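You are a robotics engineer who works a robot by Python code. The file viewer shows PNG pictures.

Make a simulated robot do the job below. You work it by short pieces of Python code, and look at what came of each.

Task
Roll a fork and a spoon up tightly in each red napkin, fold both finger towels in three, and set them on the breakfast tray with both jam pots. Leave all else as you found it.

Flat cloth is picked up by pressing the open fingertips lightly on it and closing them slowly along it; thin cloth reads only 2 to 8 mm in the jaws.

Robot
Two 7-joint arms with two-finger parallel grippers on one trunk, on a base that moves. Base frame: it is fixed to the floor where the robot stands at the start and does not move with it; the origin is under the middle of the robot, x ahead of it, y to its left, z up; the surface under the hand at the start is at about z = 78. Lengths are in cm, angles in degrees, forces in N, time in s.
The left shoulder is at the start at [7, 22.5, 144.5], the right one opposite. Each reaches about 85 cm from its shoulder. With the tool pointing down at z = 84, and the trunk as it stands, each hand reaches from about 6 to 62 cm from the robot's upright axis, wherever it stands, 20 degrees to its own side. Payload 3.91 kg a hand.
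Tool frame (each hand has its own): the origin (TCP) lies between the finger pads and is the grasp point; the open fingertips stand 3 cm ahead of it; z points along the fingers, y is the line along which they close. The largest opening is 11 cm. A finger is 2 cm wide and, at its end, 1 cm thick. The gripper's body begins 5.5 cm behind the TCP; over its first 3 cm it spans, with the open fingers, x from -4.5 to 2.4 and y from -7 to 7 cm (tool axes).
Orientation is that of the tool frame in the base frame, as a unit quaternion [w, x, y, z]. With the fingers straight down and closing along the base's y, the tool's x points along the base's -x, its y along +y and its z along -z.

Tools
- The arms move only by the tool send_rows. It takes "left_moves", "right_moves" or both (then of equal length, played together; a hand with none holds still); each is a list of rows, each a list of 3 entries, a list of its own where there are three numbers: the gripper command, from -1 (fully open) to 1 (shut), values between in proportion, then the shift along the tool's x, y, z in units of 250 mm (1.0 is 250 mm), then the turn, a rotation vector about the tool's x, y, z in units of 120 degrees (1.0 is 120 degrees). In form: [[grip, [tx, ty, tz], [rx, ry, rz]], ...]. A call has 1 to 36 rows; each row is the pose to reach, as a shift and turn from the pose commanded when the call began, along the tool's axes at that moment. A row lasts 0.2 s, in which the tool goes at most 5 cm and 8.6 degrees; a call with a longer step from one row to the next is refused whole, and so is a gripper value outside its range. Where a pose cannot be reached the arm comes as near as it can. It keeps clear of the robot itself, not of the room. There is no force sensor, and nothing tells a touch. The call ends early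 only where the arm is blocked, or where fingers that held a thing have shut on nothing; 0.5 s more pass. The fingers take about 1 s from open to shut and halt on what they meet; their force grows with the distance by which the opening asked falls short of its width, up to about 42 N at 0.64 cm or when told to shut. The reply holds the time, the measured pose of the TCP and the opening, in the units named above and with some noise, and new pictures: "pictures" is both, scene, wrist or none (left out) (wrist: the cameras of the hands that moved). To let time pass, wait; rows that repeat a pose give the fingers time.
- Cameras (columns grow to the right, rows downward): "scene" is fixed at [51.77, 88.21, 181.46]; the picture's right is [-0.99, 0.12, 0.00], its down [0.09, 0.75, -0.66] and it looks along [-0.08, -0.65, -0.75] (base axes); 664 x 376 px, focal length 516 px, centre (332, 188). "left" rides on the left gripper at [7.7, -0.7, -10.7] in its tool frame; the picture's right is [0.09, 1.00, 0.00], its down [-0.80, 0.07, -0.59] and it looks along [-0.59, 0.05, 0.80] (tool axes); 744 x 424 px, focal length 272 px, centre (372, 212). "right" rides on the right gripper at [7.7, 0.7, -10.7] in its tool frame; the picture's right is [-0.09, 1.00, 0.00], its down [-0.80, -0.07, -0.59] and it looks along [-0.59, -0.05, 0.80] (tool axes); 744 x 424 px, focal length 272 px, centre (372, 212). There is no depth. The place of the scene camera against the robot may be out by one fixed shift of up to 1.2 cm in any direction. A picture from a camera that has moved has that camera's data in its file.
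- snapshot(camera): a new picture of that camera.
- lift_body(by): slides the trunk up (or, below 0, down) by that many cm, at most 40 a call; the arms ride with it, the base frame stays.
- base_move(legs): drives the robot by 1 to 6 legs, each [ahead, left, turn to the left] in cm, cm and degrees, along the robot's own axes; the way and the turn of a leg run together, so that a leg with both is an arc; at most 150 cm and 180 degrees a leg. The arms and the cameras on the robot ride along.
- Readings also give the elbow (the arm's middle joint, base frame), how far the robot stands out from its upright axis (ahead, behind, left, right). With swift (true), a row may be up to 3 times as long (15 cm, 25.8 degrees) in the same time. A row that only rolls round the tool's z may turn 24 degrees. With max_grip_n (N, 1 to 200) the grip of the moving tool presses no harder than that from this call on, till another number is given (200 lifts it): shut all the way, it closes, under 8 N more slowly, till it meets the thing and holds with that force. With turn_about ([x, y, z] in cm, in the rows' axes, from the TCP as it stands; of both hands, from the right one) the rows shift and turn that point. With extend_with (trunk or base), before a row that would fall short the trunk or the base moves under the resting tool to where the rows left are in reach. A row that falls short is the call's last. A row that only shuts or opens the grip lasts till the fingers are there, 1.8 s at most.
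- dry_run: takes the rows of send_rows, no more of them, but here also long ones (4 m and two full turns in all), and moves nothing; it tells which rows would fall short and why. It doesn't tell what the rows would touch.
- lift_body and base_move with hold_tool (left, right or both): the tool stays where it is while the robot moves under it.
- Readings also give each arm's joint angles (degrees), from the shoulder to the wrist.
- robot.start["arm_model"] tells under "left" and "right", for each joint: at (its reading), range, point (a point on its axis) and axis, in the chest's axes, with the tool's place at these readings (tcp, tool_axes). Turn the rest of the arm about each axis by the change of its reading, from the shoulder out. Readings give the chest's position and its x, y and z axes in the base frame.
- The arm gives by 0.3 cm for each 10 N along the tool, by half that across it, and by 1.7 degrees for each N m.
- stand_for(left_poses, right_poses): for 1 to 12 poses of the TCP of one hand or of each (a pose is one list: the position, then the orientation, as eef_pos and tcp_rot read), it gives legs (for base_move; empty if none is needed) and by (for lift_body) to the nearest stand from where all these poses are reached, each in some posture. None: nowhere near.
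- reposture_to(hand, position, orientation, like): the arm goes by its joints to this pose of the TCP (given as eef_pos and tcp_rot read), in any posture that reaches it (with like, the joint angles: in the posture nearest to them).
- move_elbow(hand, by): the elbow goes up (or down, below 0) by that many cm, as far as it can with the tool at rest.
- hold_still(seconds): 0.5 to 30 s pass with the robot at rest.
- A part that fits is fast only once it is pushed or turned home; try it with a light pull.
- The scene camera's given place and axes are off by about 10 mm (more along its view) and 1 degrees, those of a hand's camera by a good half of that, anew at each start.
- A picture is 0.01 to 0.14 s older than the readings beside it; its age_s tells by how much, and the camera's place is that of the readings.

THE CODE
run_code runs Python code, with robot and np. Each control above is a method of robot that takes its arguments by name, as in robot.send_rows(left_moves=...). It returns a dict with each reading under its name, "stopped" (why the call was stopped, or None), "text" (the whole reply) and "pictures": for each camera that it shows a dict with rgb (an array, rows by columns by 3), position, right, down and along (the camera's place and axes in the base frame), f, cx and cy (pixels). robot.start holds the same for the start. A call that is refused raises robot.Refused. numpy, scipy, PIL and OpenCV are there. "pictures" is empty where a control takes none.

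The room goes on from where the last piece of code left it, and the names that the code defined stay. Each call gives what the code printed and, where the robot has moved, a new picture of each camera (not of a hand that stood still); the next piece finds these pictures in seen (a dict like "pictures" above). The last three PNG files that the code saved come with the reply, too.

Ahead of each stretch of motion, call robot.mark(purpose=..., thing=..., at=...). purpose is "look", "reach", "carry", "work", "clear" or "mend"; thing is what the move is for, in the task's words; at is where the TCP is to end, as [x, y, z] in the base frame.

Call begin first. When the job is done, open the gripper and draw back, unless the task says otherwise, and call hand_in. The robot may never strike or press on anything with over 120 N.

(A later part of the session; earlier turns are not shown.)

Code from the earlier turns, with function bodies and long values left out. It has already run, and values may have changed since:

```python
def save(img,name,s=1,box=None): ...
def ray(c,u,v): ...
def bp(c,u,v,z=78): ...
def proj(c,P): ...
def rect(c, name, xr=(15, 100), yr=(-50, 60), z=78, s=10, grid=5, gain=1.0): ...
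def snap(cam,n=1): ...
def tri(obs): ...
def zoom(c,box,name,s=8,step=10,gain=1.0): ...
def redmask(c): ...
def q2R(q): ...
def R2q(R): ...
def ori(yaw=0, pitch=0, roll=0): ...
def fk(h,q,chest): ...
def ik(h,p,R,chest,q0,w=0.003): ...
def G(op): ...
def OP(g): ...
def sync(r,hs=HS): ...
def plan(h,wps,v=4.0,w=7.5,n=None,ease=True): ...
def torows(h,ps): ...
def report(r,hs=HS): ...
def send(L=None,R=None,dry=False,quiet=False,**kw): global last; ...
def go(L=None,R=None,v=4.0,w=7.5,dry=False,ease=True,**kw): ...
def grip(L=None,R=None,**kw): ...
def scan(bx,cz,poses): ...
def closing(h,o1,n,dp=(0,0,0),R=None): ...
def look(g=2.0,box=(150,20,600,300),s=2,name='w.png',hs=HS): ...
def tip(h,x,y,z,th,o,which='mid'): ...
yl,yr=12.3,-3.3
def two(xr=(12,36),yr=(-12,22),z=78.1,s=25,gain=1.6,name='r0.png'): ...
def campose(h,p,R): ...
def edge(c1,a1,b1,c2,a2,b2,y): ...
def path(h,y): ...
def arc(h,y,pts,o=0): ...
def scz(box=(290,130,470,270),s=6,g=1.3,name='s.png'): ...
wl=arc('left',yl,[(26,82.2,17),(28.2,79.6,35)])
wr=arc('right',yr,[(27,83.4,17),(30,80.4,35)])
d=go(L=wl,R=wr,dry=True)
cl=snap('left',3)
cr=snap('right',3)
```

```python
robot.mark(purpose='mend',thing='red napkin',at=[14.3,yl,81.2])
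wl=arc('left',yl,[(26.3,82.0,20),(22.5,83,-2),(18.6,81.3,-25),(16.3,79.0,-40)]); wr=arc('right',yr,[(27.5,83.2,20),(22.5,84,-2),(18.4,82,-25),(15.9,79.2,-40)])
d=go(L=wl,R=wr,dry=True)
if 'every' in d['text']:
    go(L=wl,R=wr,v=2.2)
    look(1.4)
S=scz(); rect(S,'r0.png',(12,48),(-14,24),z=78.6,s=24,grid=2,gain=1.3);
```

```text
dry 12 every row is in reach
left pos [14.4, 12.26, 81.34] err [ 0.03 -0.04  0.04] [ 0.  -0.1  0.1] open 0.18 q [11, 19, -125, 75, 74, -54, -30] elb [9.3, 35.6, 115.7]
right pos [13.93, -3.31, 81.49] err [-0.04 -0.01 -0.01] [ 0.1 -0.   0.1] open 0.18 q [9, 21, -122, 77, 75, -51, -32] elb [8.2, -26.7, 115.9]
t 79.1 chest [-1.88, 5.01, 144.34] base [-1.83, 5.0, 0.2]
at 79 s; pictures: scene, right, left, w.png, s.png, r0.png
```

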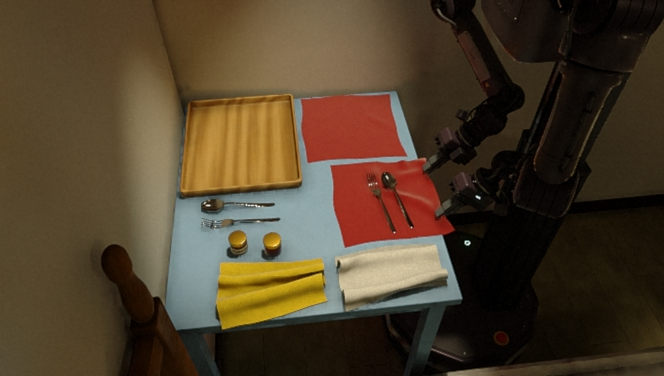

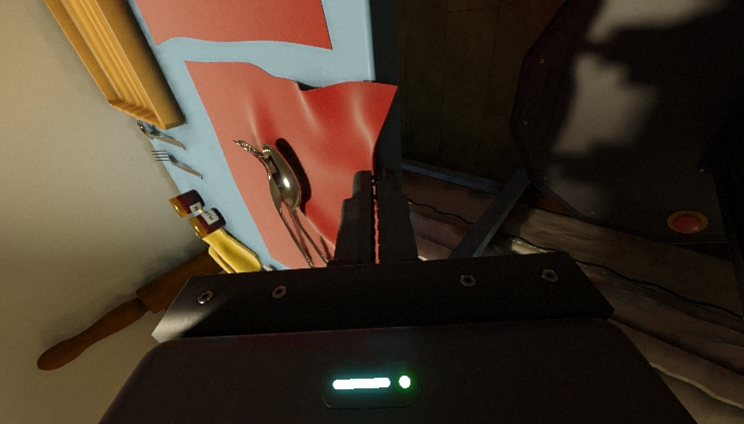

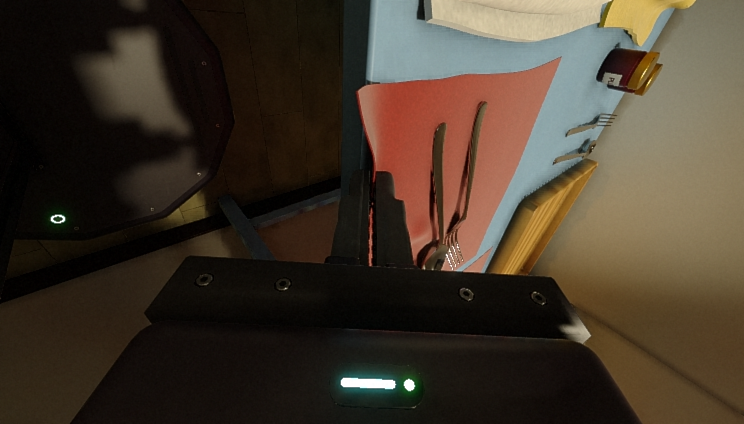

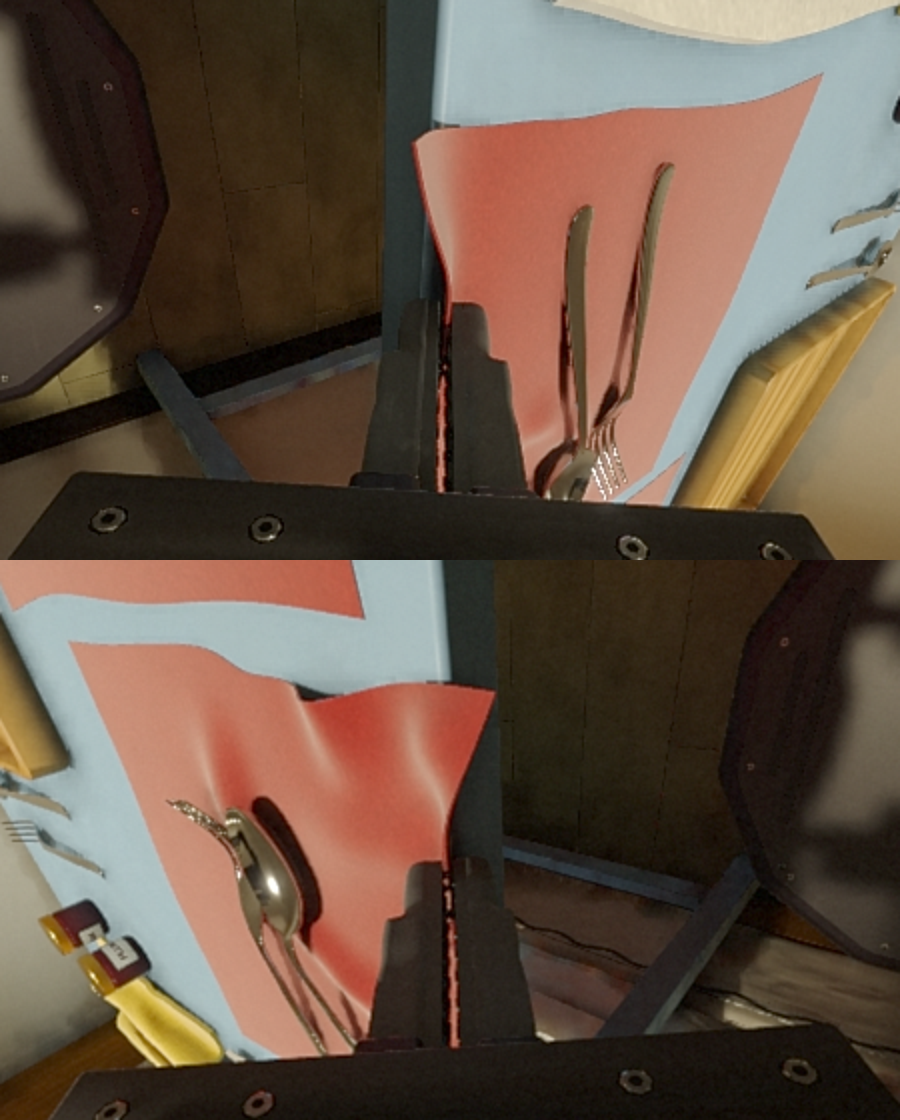

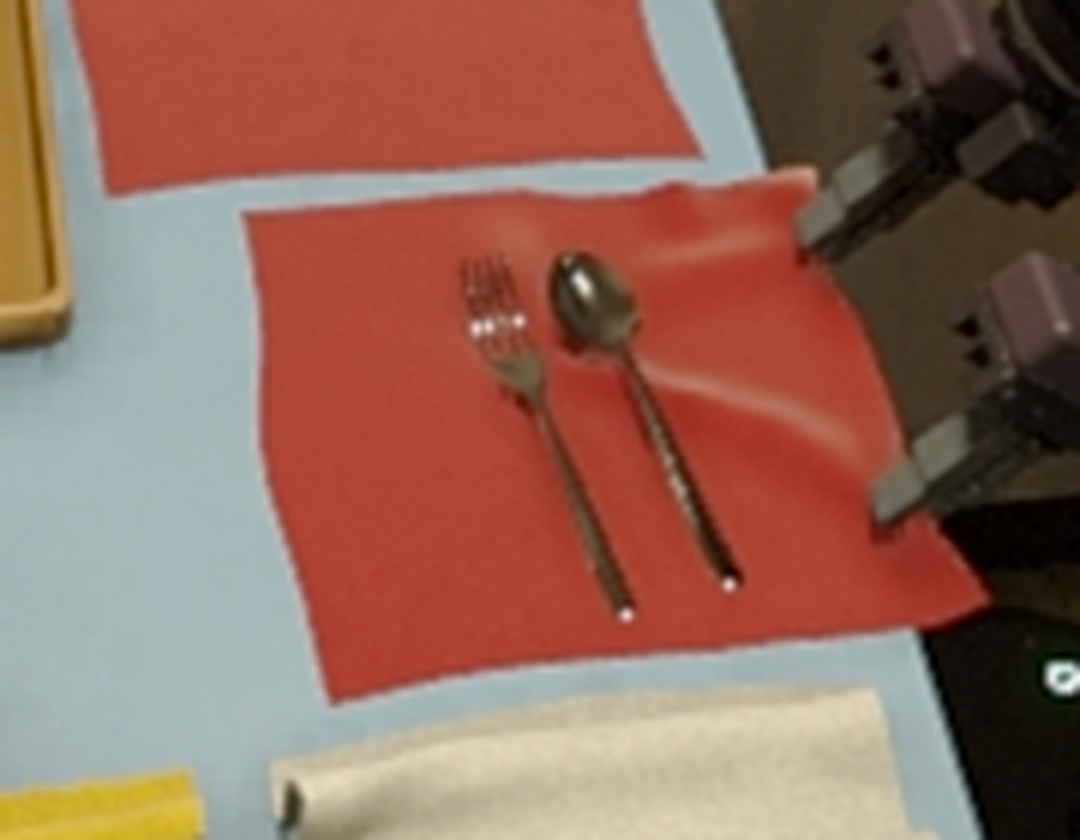

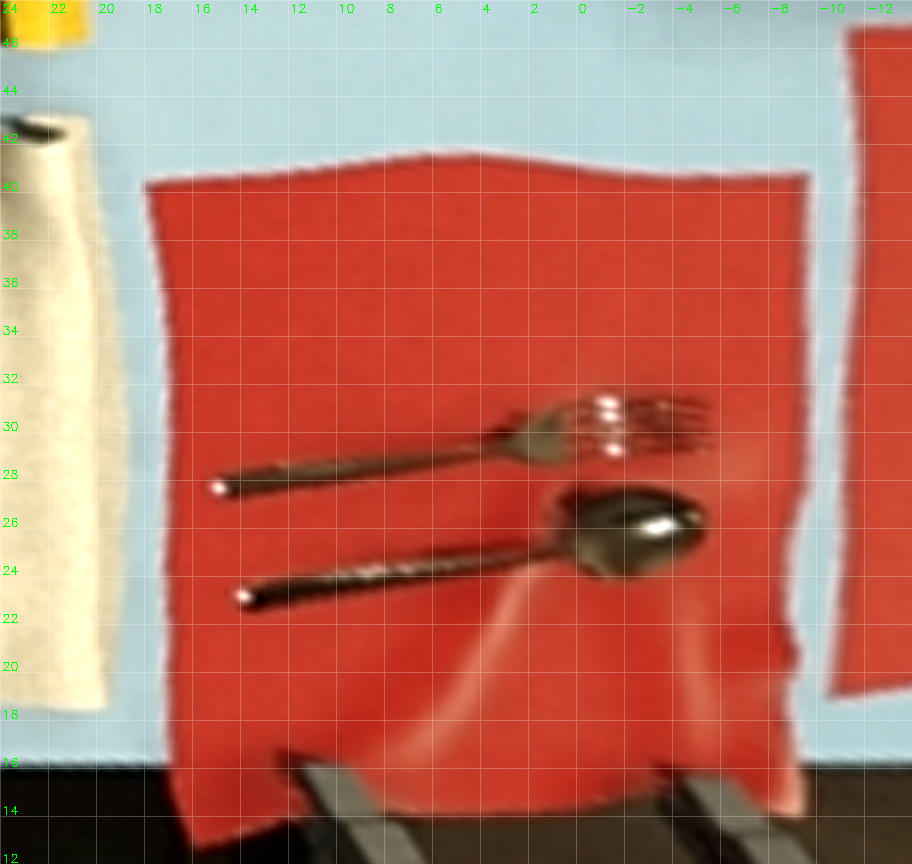

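```python
w=[tip('left',15.6,yl,80.5,-35,2.6),([22,8,86],ori(-85,-10),2.4),([24.6,4.6,85],ori(-82),2.4)]
d=go(L=w,dry=True)
if 'every' in d['text']:
    robot.mark(purpose='mend',thing='spoon',at=[24.6,4.6,85])
    grip(L=2.6,max_grip_n=200,quiet=True)
    go(L=w,v=3.5)
    c=snap('left',2); rect(c,'r0.png',(16,36),(-10,18),z=79.1,s=34,grid=2,gain=1.8)
```

```text
dry 7 every row is in reach
left pos [24.54, 4.56, 85.0] err [-0.06 -0.04  0.  ] [-0.1  0.2  0.2] open 2.57 q [-6, 11, -50, 88, -12, -76, -20] elb [3.3, 31.7, 114.6]
t 81.7 chest [-1.77, 4.93, 144.33] base [-1.83, 5.0, 0.2]
at 82 s; pictures: scene, left, r0.png
```

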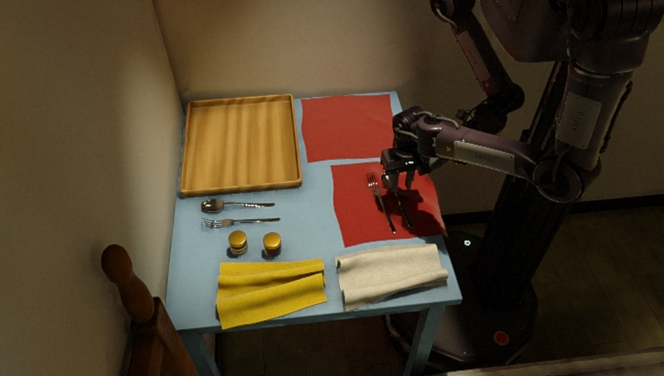

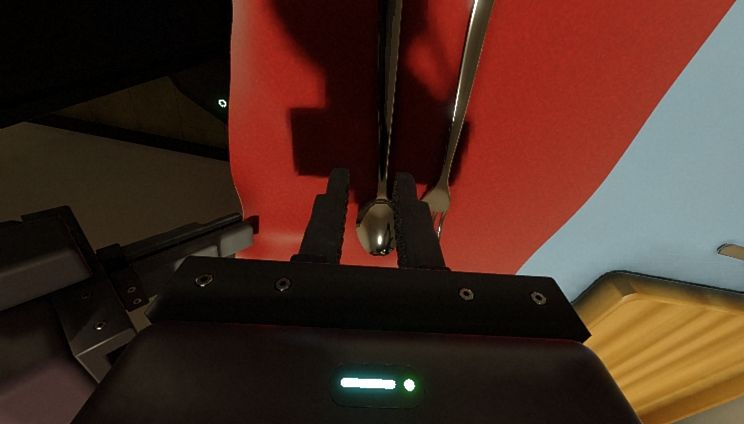

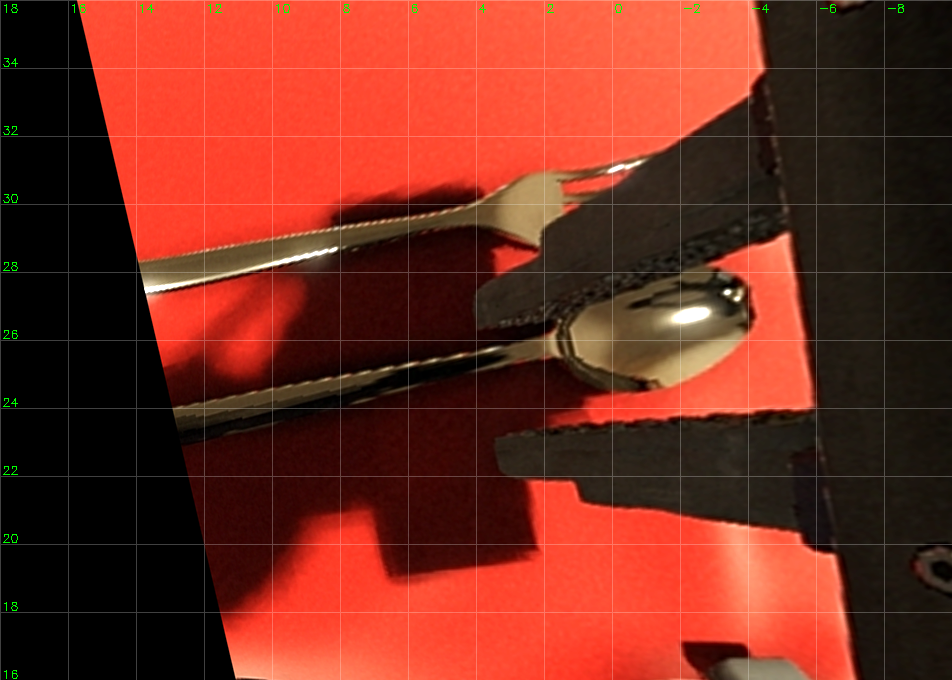

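```python
robot.mark(purpose='mend',thing='spoon',at=[25.25,4.6,81.75])
go(L=[([25.25,4.6,83],ori(-78),2.2),([25.25,4.6,81.75],None,None,1.2)],v=2,quiet=True)
r=grip(L=0,max_grip_n=16)
if r['left_opening']>0.3:
    robot.mark(purpose='mend',thing='spoon',at=[29.48,5.1,82.25])
    go(L=[([25.6,4.6,84],None,None),([29.0,5.1,84.2],ori(-79.4),None),([29.48,5.1,82.9],None,None,1.2)],v=2)
    c=snap('left',2); rect(c,'r0.png',(20,38),(-8,18),z=79.1,s=36,grid=2,gain=1.8)
    scz();
```

```text
left pos [25.23, 4.57, 81.73] err [-0.02 -0.03 -0.02] [-0.1 -0.2 -0.1] open 0.58 q [-3, 9, -50, 80, -9, -70, -18] elb [4.5, 30.8, 114.5]
t 84.8 chest [-1.83, 4.96, 144.33] base [-1.84, 5.0, 0.2]
left pos [29.5, 5.06, 82.87] err [ 0.02 -0.04 -0.03] [-0.  -0.   0.3] open 0.58 q [-1, 6, -45, 78, -14, -72, -21] elb [6.1, 29.5, 114.4]
t 86.4 chest [-1.79, 4.96, 144.33] base [-1.84, 5.0, 0.2]
at 86 s; pictures: scene, left, r0.png, s.png
```

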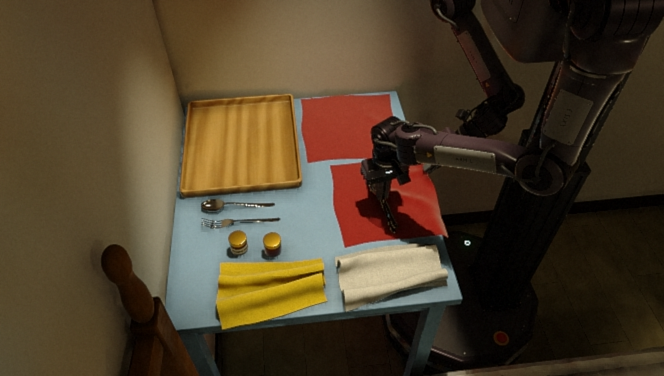

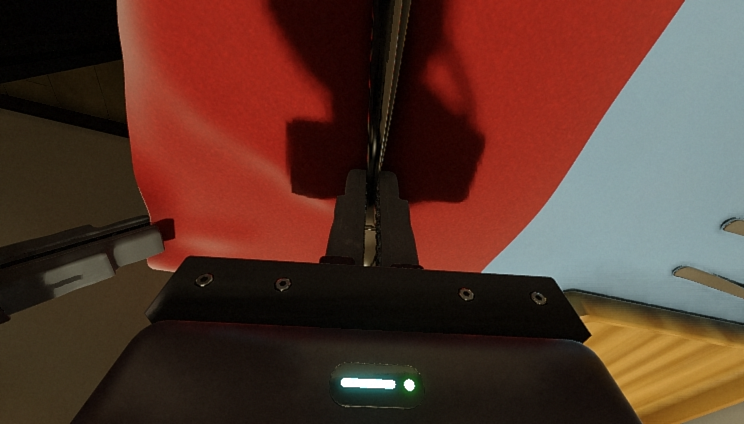

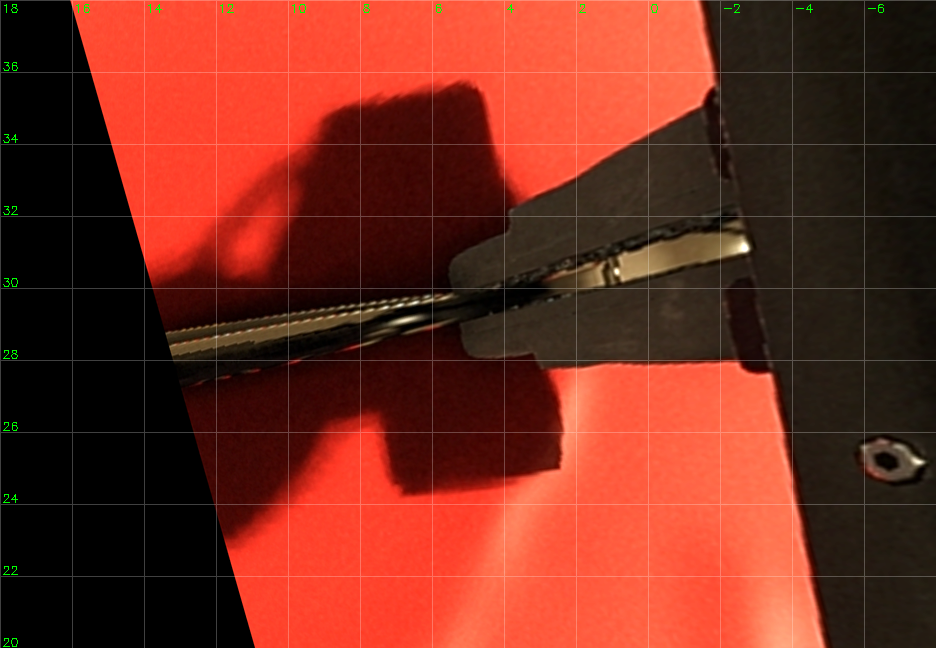

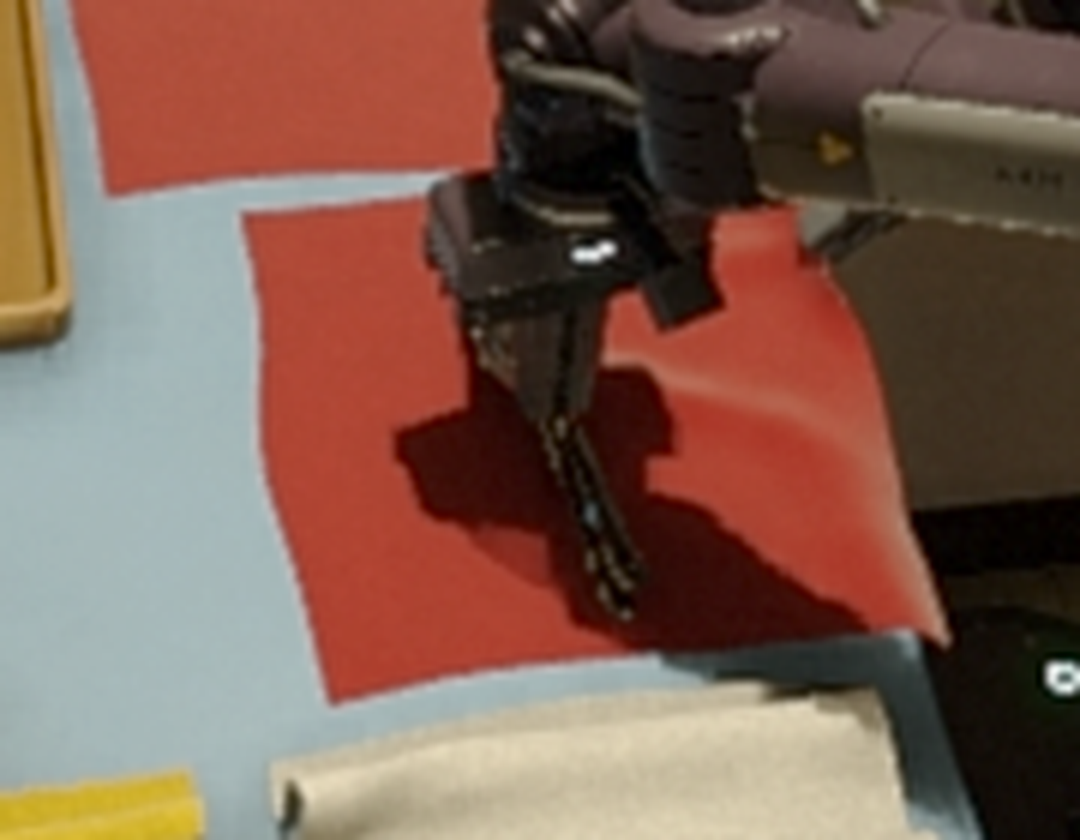

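```python
robot.mark(purpose='mend',thing='spoon',at=[29.55,5.1,82.2])
go(L=[([29.55,5.1,82.2],None,None)],v=1.0,ease=False,quiet=True)
grip(L=2.2,quiet=True)
go(L=[([29.5,5.4,81.4],None,None)],v=1.0,ease=False)
look(1.8,box=(270,0,480,280),s=3.5,hs=('left',))
```

```text
left pos [29.53, 5.42, 81.42] err [0.03 0.02 0.02] [-0.2 -0.  -0.2] open 2.18 q [0, 6, -45, 75, -14, -70, -22] elb [6.5, 29.4, 114.4]
t 88.7 chest [-1.79, 4.97, 144.33] base [-1.84, 5.0, 0.2]
at 89 s; pictures: scene, left, w.png
```

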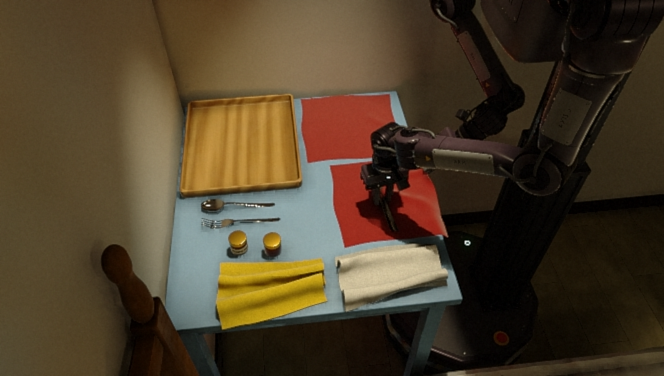

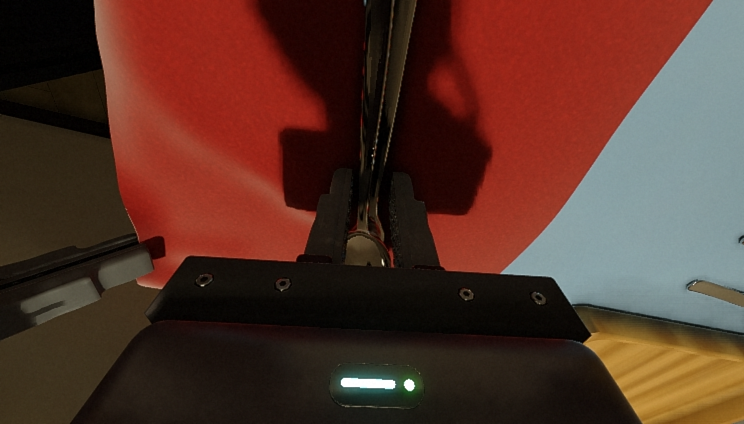

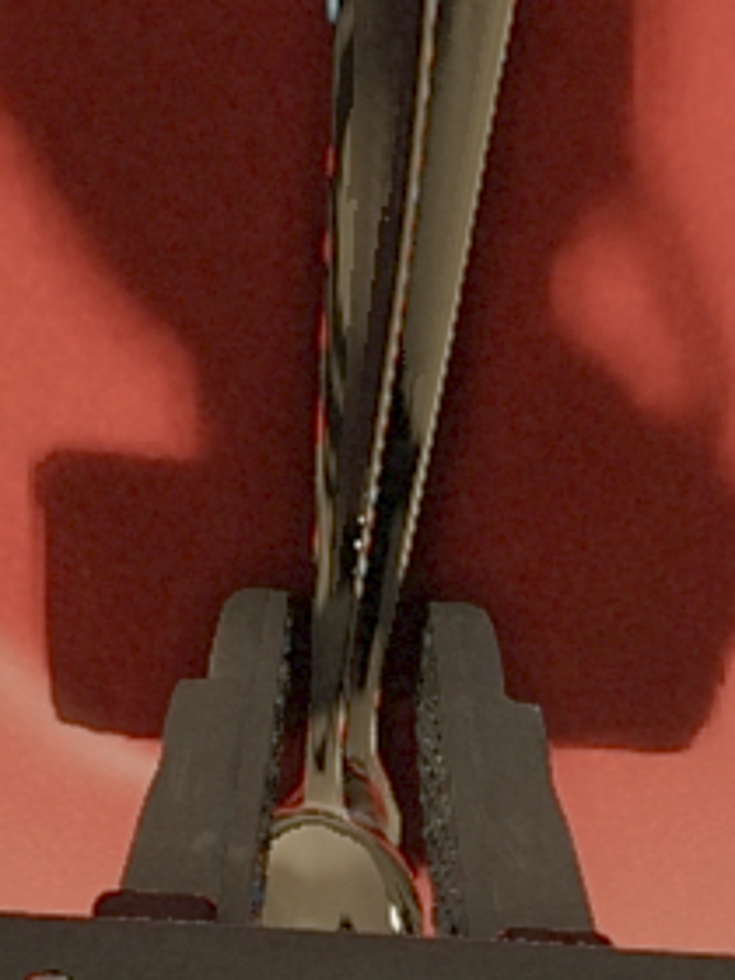

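```python
robot.mark(purpose='mend',thing='fork and spoon',at=[23.2,5.2,81.45])
r=grip(L=0,max_grip_n=25)
w=[([29.2,5.4,82.5],None,None),([23.6,5.2,82.6],ori(-90),None),([23.2,5.2,81.5],None,None,1.0)]
d=go(L=w,dry=True)
if 'every' in d['text']:
    go(L=w,v=2)
    look(1.8,box=(200,0,560,280),s=2.5,hs=('left',)); scz();
```

```text
left pos [29.46, 5.32, 81.42] err [-0.04 -0.08  0.02] [-0.1 -0.2 -0.2] open 0.61 q [0, 6, -46, 75, -13, -70, -22] elb [6.5, 29.5, 114.4]
t 90.1 chest [-1.79, 4.96, 144.33] base [-1.84, 5.0, 0.2]
dry 5 every row is in reach
left pos [23.26, 5.19, 81.51] err [ 0.06 -0.01  0.01] [ 0.2 -0.3 -0.2] open 0.61 q [-3, 13, -54, 82, -13, -70, -23] elb [4.6, 32.5, 114.7]
t 91.5 chest [-1.8, 4.96, 144.33] base [-1.84, 5.0, 0.2]
at 92 s; pictures: scene, left, w.png, s.png
```

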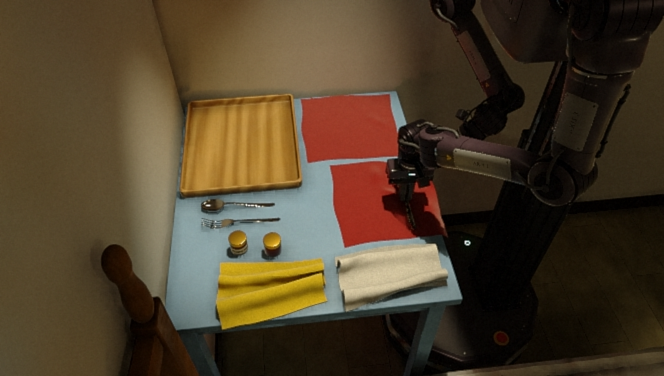

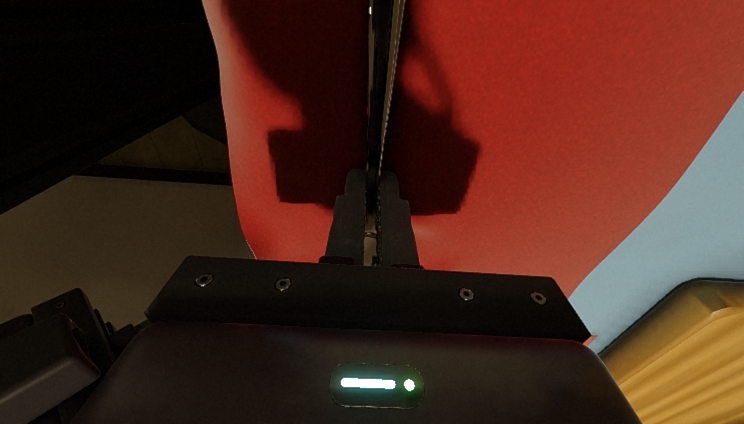

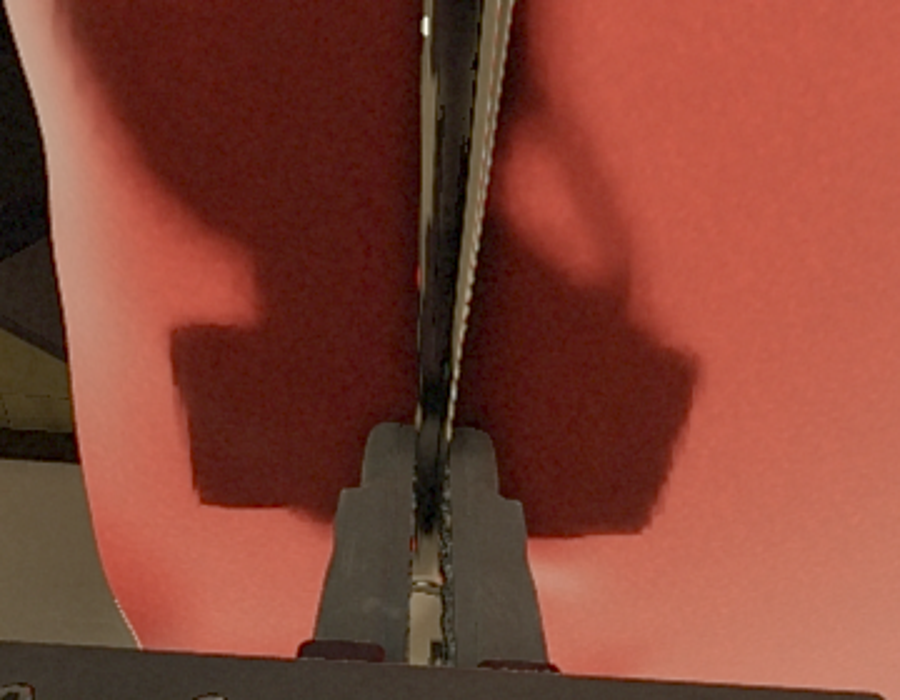

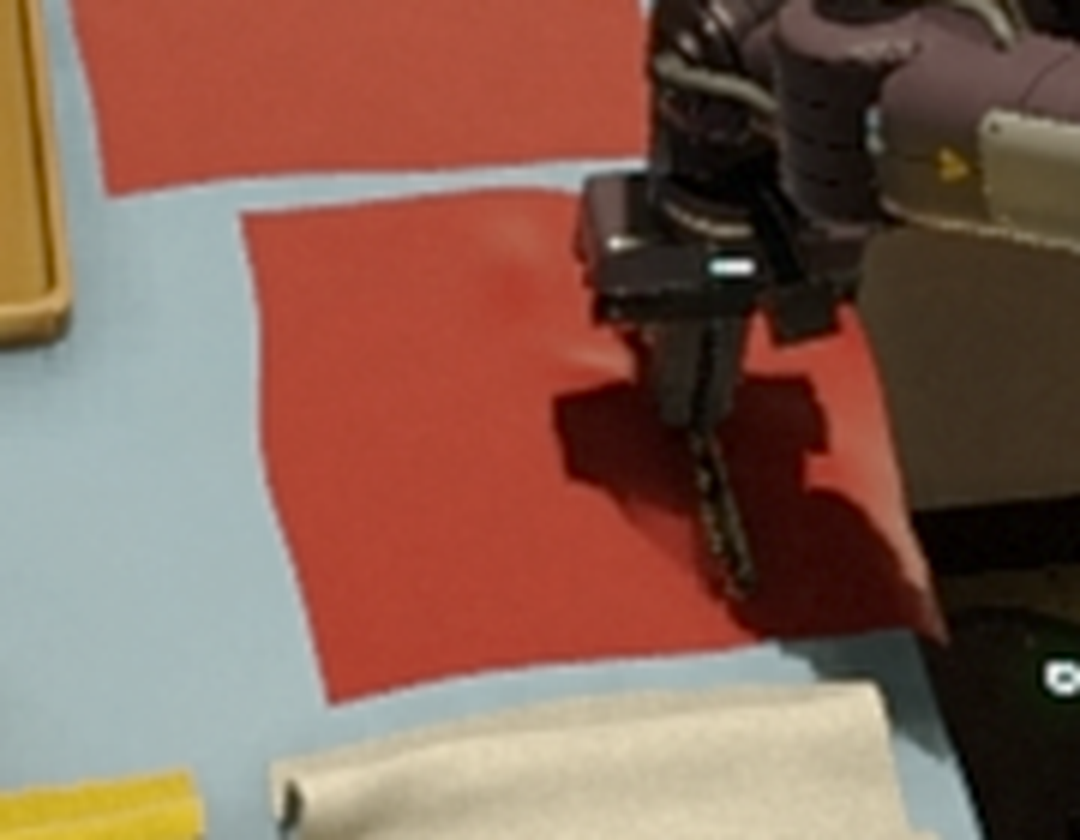

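```python
robot.mark(purpose='reach',thing='red napkin',at=[12.5,yl,80])
grip(L=2.2,max_grip_n=200,quiet=True)
w=[([23,5.5,84.2],None,None),([17,10.5,84],ori(-90,-22),3.3),tip('left',13.0,yl,77.2,-43,3.3,'rear'),tip('left',13.4,yl,75.95,-45,3.3,'rear')+(1.2,)]
d=go(L=w,dry=True)
if 'every' in d['text']:
    go(L=w,v=3)
    look(1.6); scz();
```

```text
dry 10 every row is in reach
left pos [12.42, 12.29, 79.24] err [-0.03 -0.01  0.  ] [ 0.1 -0.2 -0.1] open 3.31 q [3, 14, -122, 62, 77, -47, -28] elb [5.3, 33.3, 114.8]
t 94.9 chest [-1.94, 5.01, 144.31] base [-1.84, 5.0, 0.2]
at 95 s; pictures: scene, left, w.png, s.png
```

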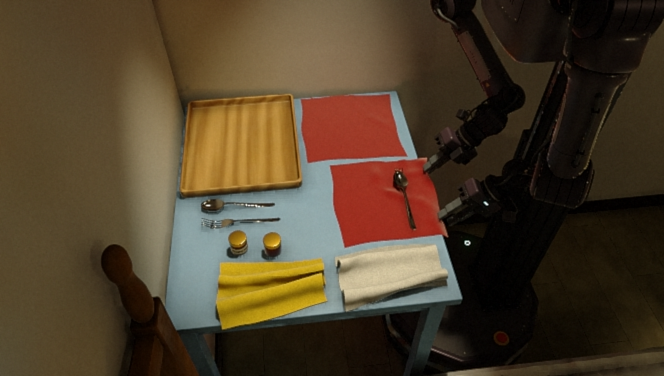

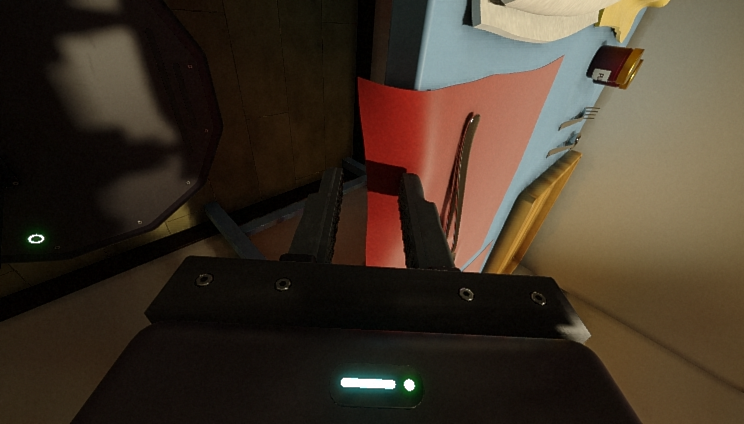

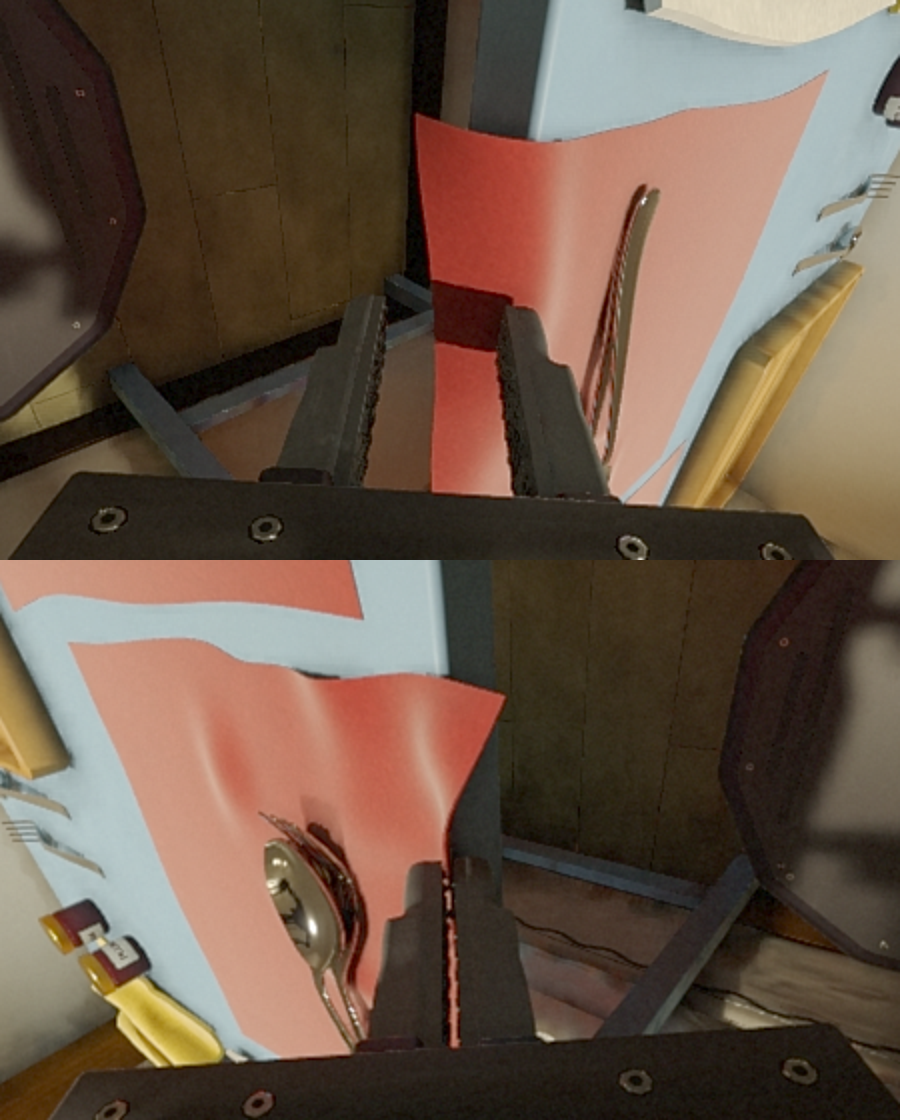

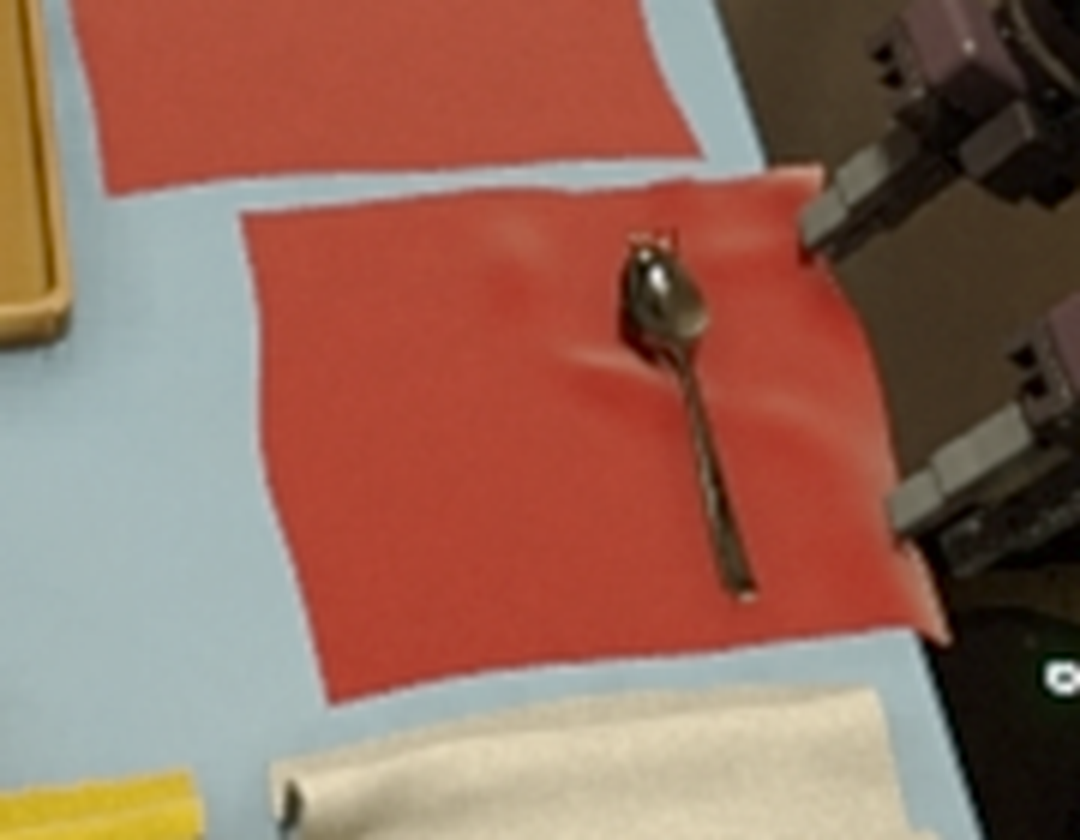

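```python
robot.mark(purpose='work',thing='red napkin',at=[14.9,yl,80.8])
w=[tip('left',14.2,yl,75.65,-45,3.8,'rear'),tip('left',15.75,yl,75.7,-45,3.8,'rear'),tip('left',15.7,yl,77.45,-45,3.8,'rear')]
go(L=w,v=1.0,quiet=True)
look(1.6,name='w0.png',hs=('left',))
r=grip(L=0,max_grip_n=25)
look(1.6,hs=('left',))
```

```text
left pos [14.91, 12.27, 80.94] err [-0.01 -0.03  0.03] [ 0.  -0.2 -0. ] open 0.18 q [5, 17, -119, 69, 77, -46, -33] elb [6.4, 34.8, 115.2]
t 98.7 chest [-1.9, 5.0, 144.38] base [-1.83, 5.0, 0.2]
at 99 s; pictures: scene, left, w0.png, w.png
```

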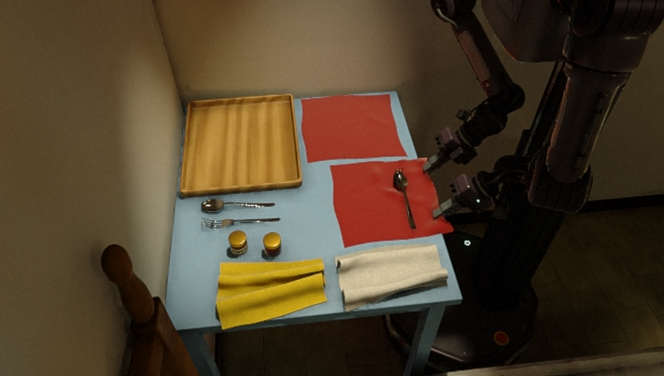

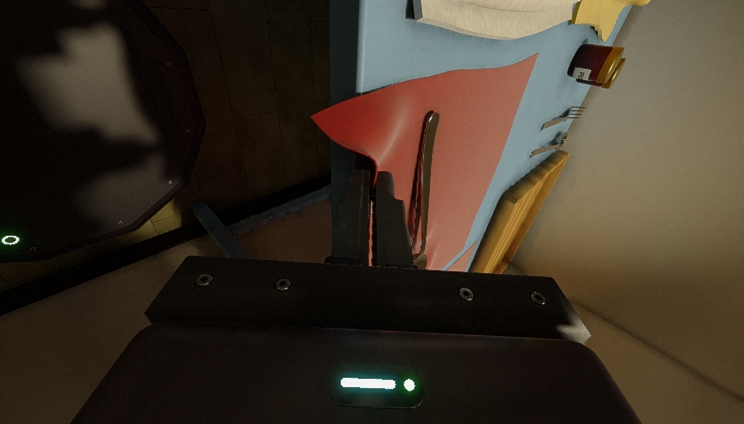

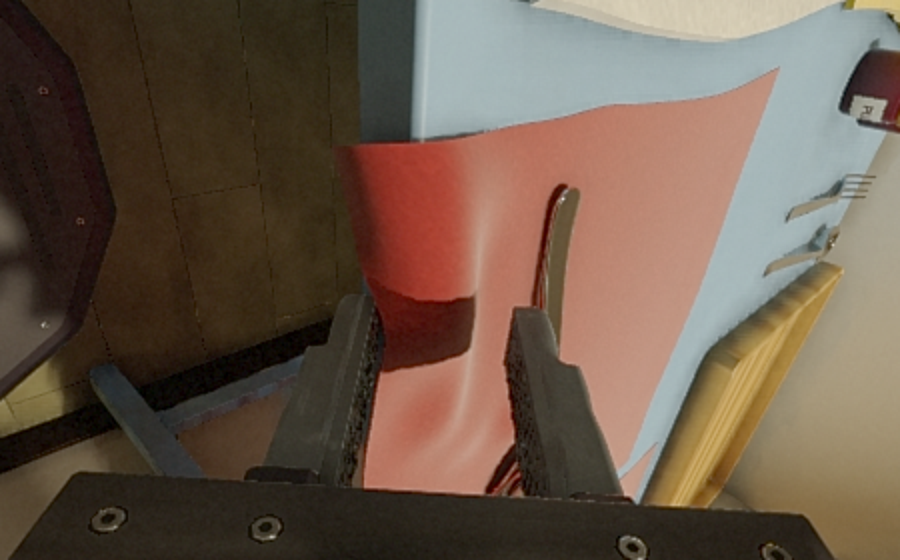

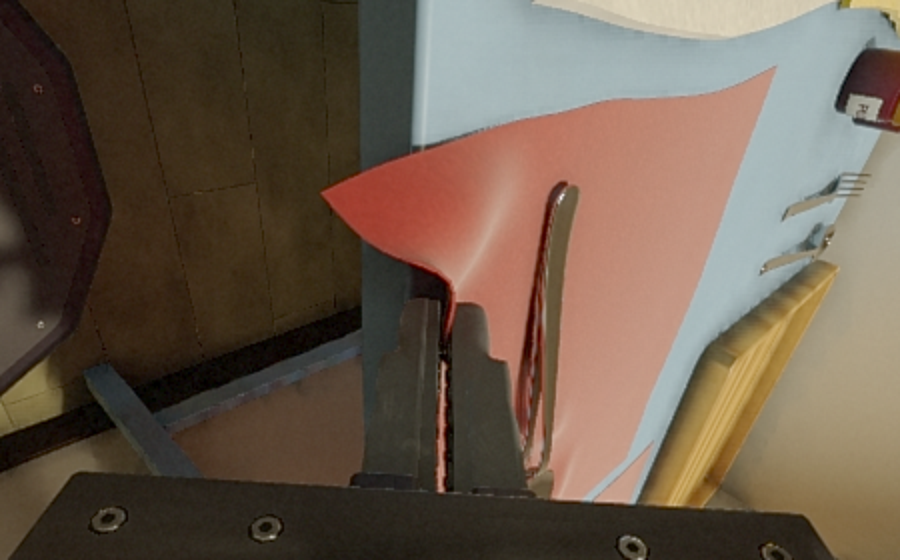

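```python
robot.mark(purpose='work',thing='red napkin',at=[27.3,yl,82.4])
wl=arc('left',yl,[(18.2,81.6,-30),(21.3,83.1,-5),(24.3,82.0,20),(25.6,79.9,38)]); wr=arc('right',yr,[(17.7,82.2,-26),(21.3,83.7,-3),(24.3,82.5,20),(25.6,80.5,38)])
d=go(L=wl,R=wr,dry=True)
if 'every' in d['text']:
    go(L=wl,R=wr,v=2.0)
    look(1.8)
```

```text
dry 13 right hand would fall short: row 13 (row 13: the arm would meet the robot's body; short by 0.6 cm and 3.0 degrees; another posture of the arm reaches the last pose; with extend_with the robot looks for a place from which the rows are in reach)
at 99 s; pictures: scene
```

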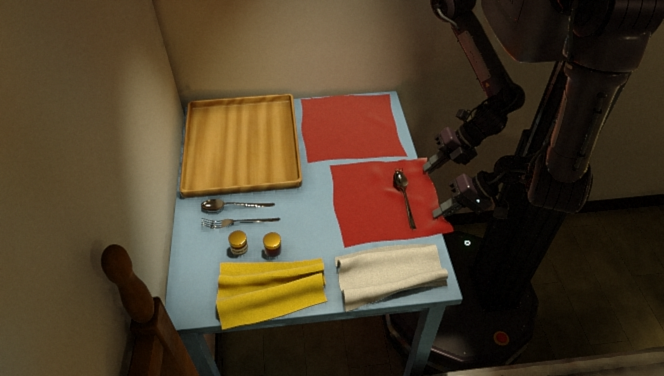

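```python
wl=arc('left',yl,[(18.2,81.6,-30),(21.3,83.1,-7),(24.3,82.0,16),(25.6,79.9,32)]); wr=arc('right',yr,[(17.7,82.2,-26),(21.3,83.7,-5),(24.3,82.5,16),(25.6,80.5,32)])
d=go(L=wl,R=wr,dry=True)
if 'every' in d['text']:
    go(L=wl,R=wr,v=2.0)
    look(1.8)
```

```text
dry 12 every row is in reach
left pos [27.24, 12.33, 82.47] err [0.05 0.03 0.03] [-0.3  0.1 -0. ] open 0.18 q [3, -9, -5, 60, -42, -97, -39] elb [8.3, 22.6, 114.9]
right pos [27.05, -3.25, 83.13] err [-0.14  0.05  0.09] [-0.1 -0.1 -0.2] open 0.18 q [4, -9, 0, 58, -58, -98, -26] elb [9.1, -12.7, 114.9]
t 101.6 chest [-1.59, 5.02, 144.31] base [-1.84, 5.0, 0.2]
at 102 s; pictures: scene, right, left, w.png
```

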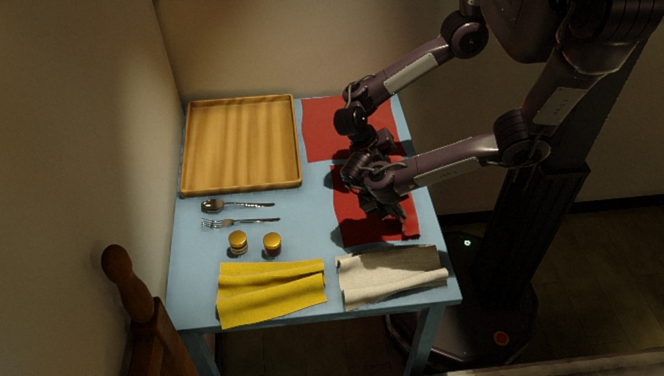

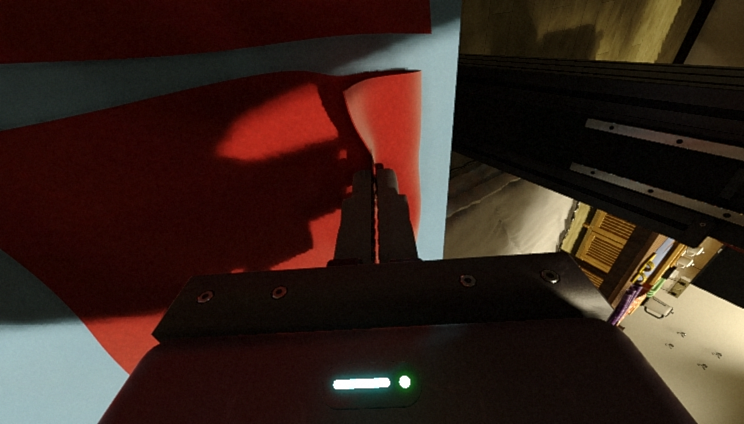

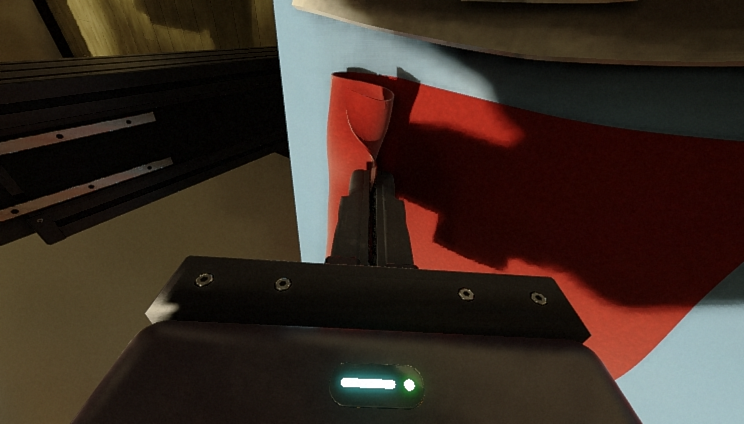

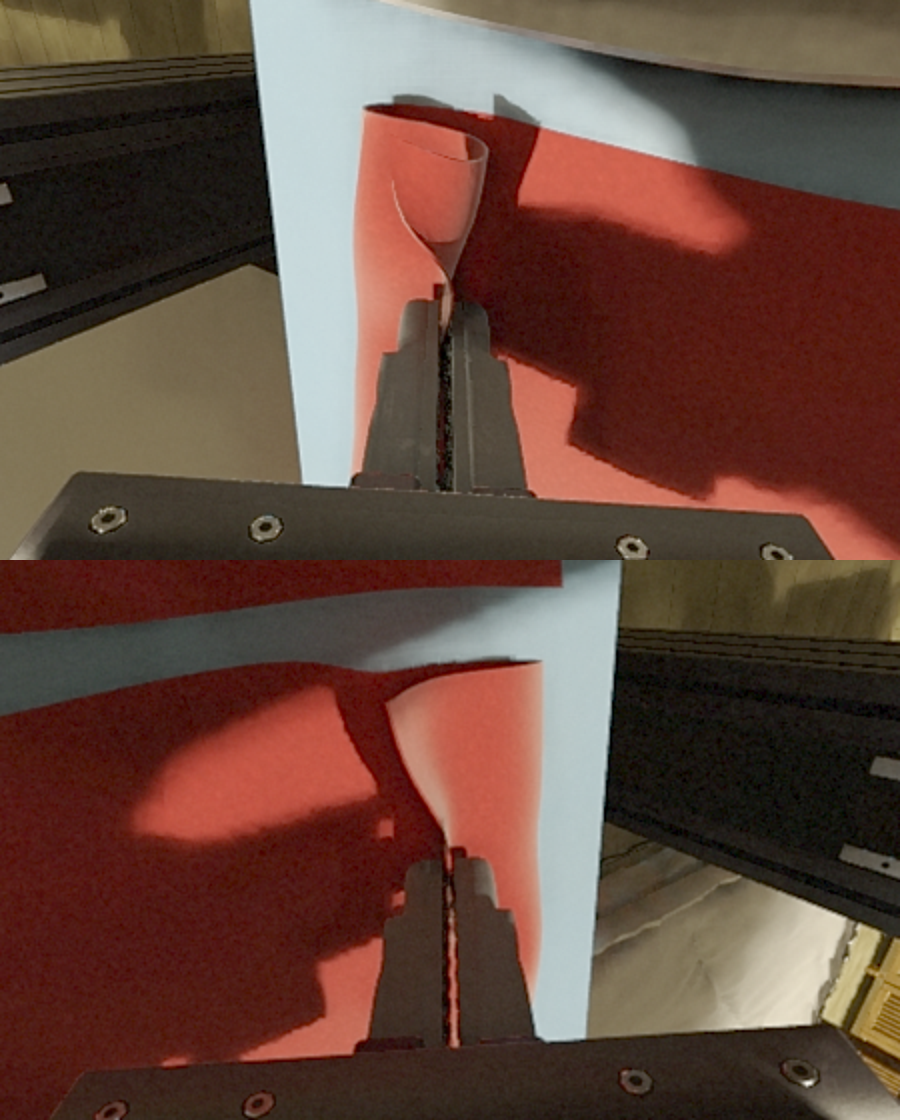

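```python
robot.mark(purpose='clear',thing='red napkin',at=[33,yl,85])
grip(L=1.6,R=1.6,quiet=True,max_grip_n=200)
wl=arc('left',yl,[(28.4,80.0,28),(33,83.5,10)],1.6); wr=arc('right',yr,[(28.2,80.6,28),(33,83.5,10)],1.6)
wl[-1]=tip('left',34,yl,83.5,6,6); wr[-1]=tip('right',34,yr,83.5,6,6)
d=go(L=wl,R=wr,dry=True)
if 'every' in d['text']:
    go(L=wl,R=wr,v=2.0)
    look(1.6,box=(100,20,650,280),s=1.8); scz();
```

```text
dry 5 every row is in reach
left pos [34.33, 12.27, 86.56] err [ 0.02 -0.03  0.08] [ 0.1  0.1 -0. ] open 6.01 q [-1, 3, -21, 80, -39, -83, -31] elb [6.5, 28.2, 114.3]
right pos [34.17, -3.3, 86.53] err [-0.14  0.    0.05] [-0.2 -0.2 -0.1] open 6.01 q [2, 5, -21, 79, -52, -81, -18] elb [7.7, -19.5, 114.4]
t 104.3 chest [-1.66, 5.0, 144.31] base [-1.84, 5.0, 0.2]
at 104 s; pictures: scene, right, left, w.png, s.png
```

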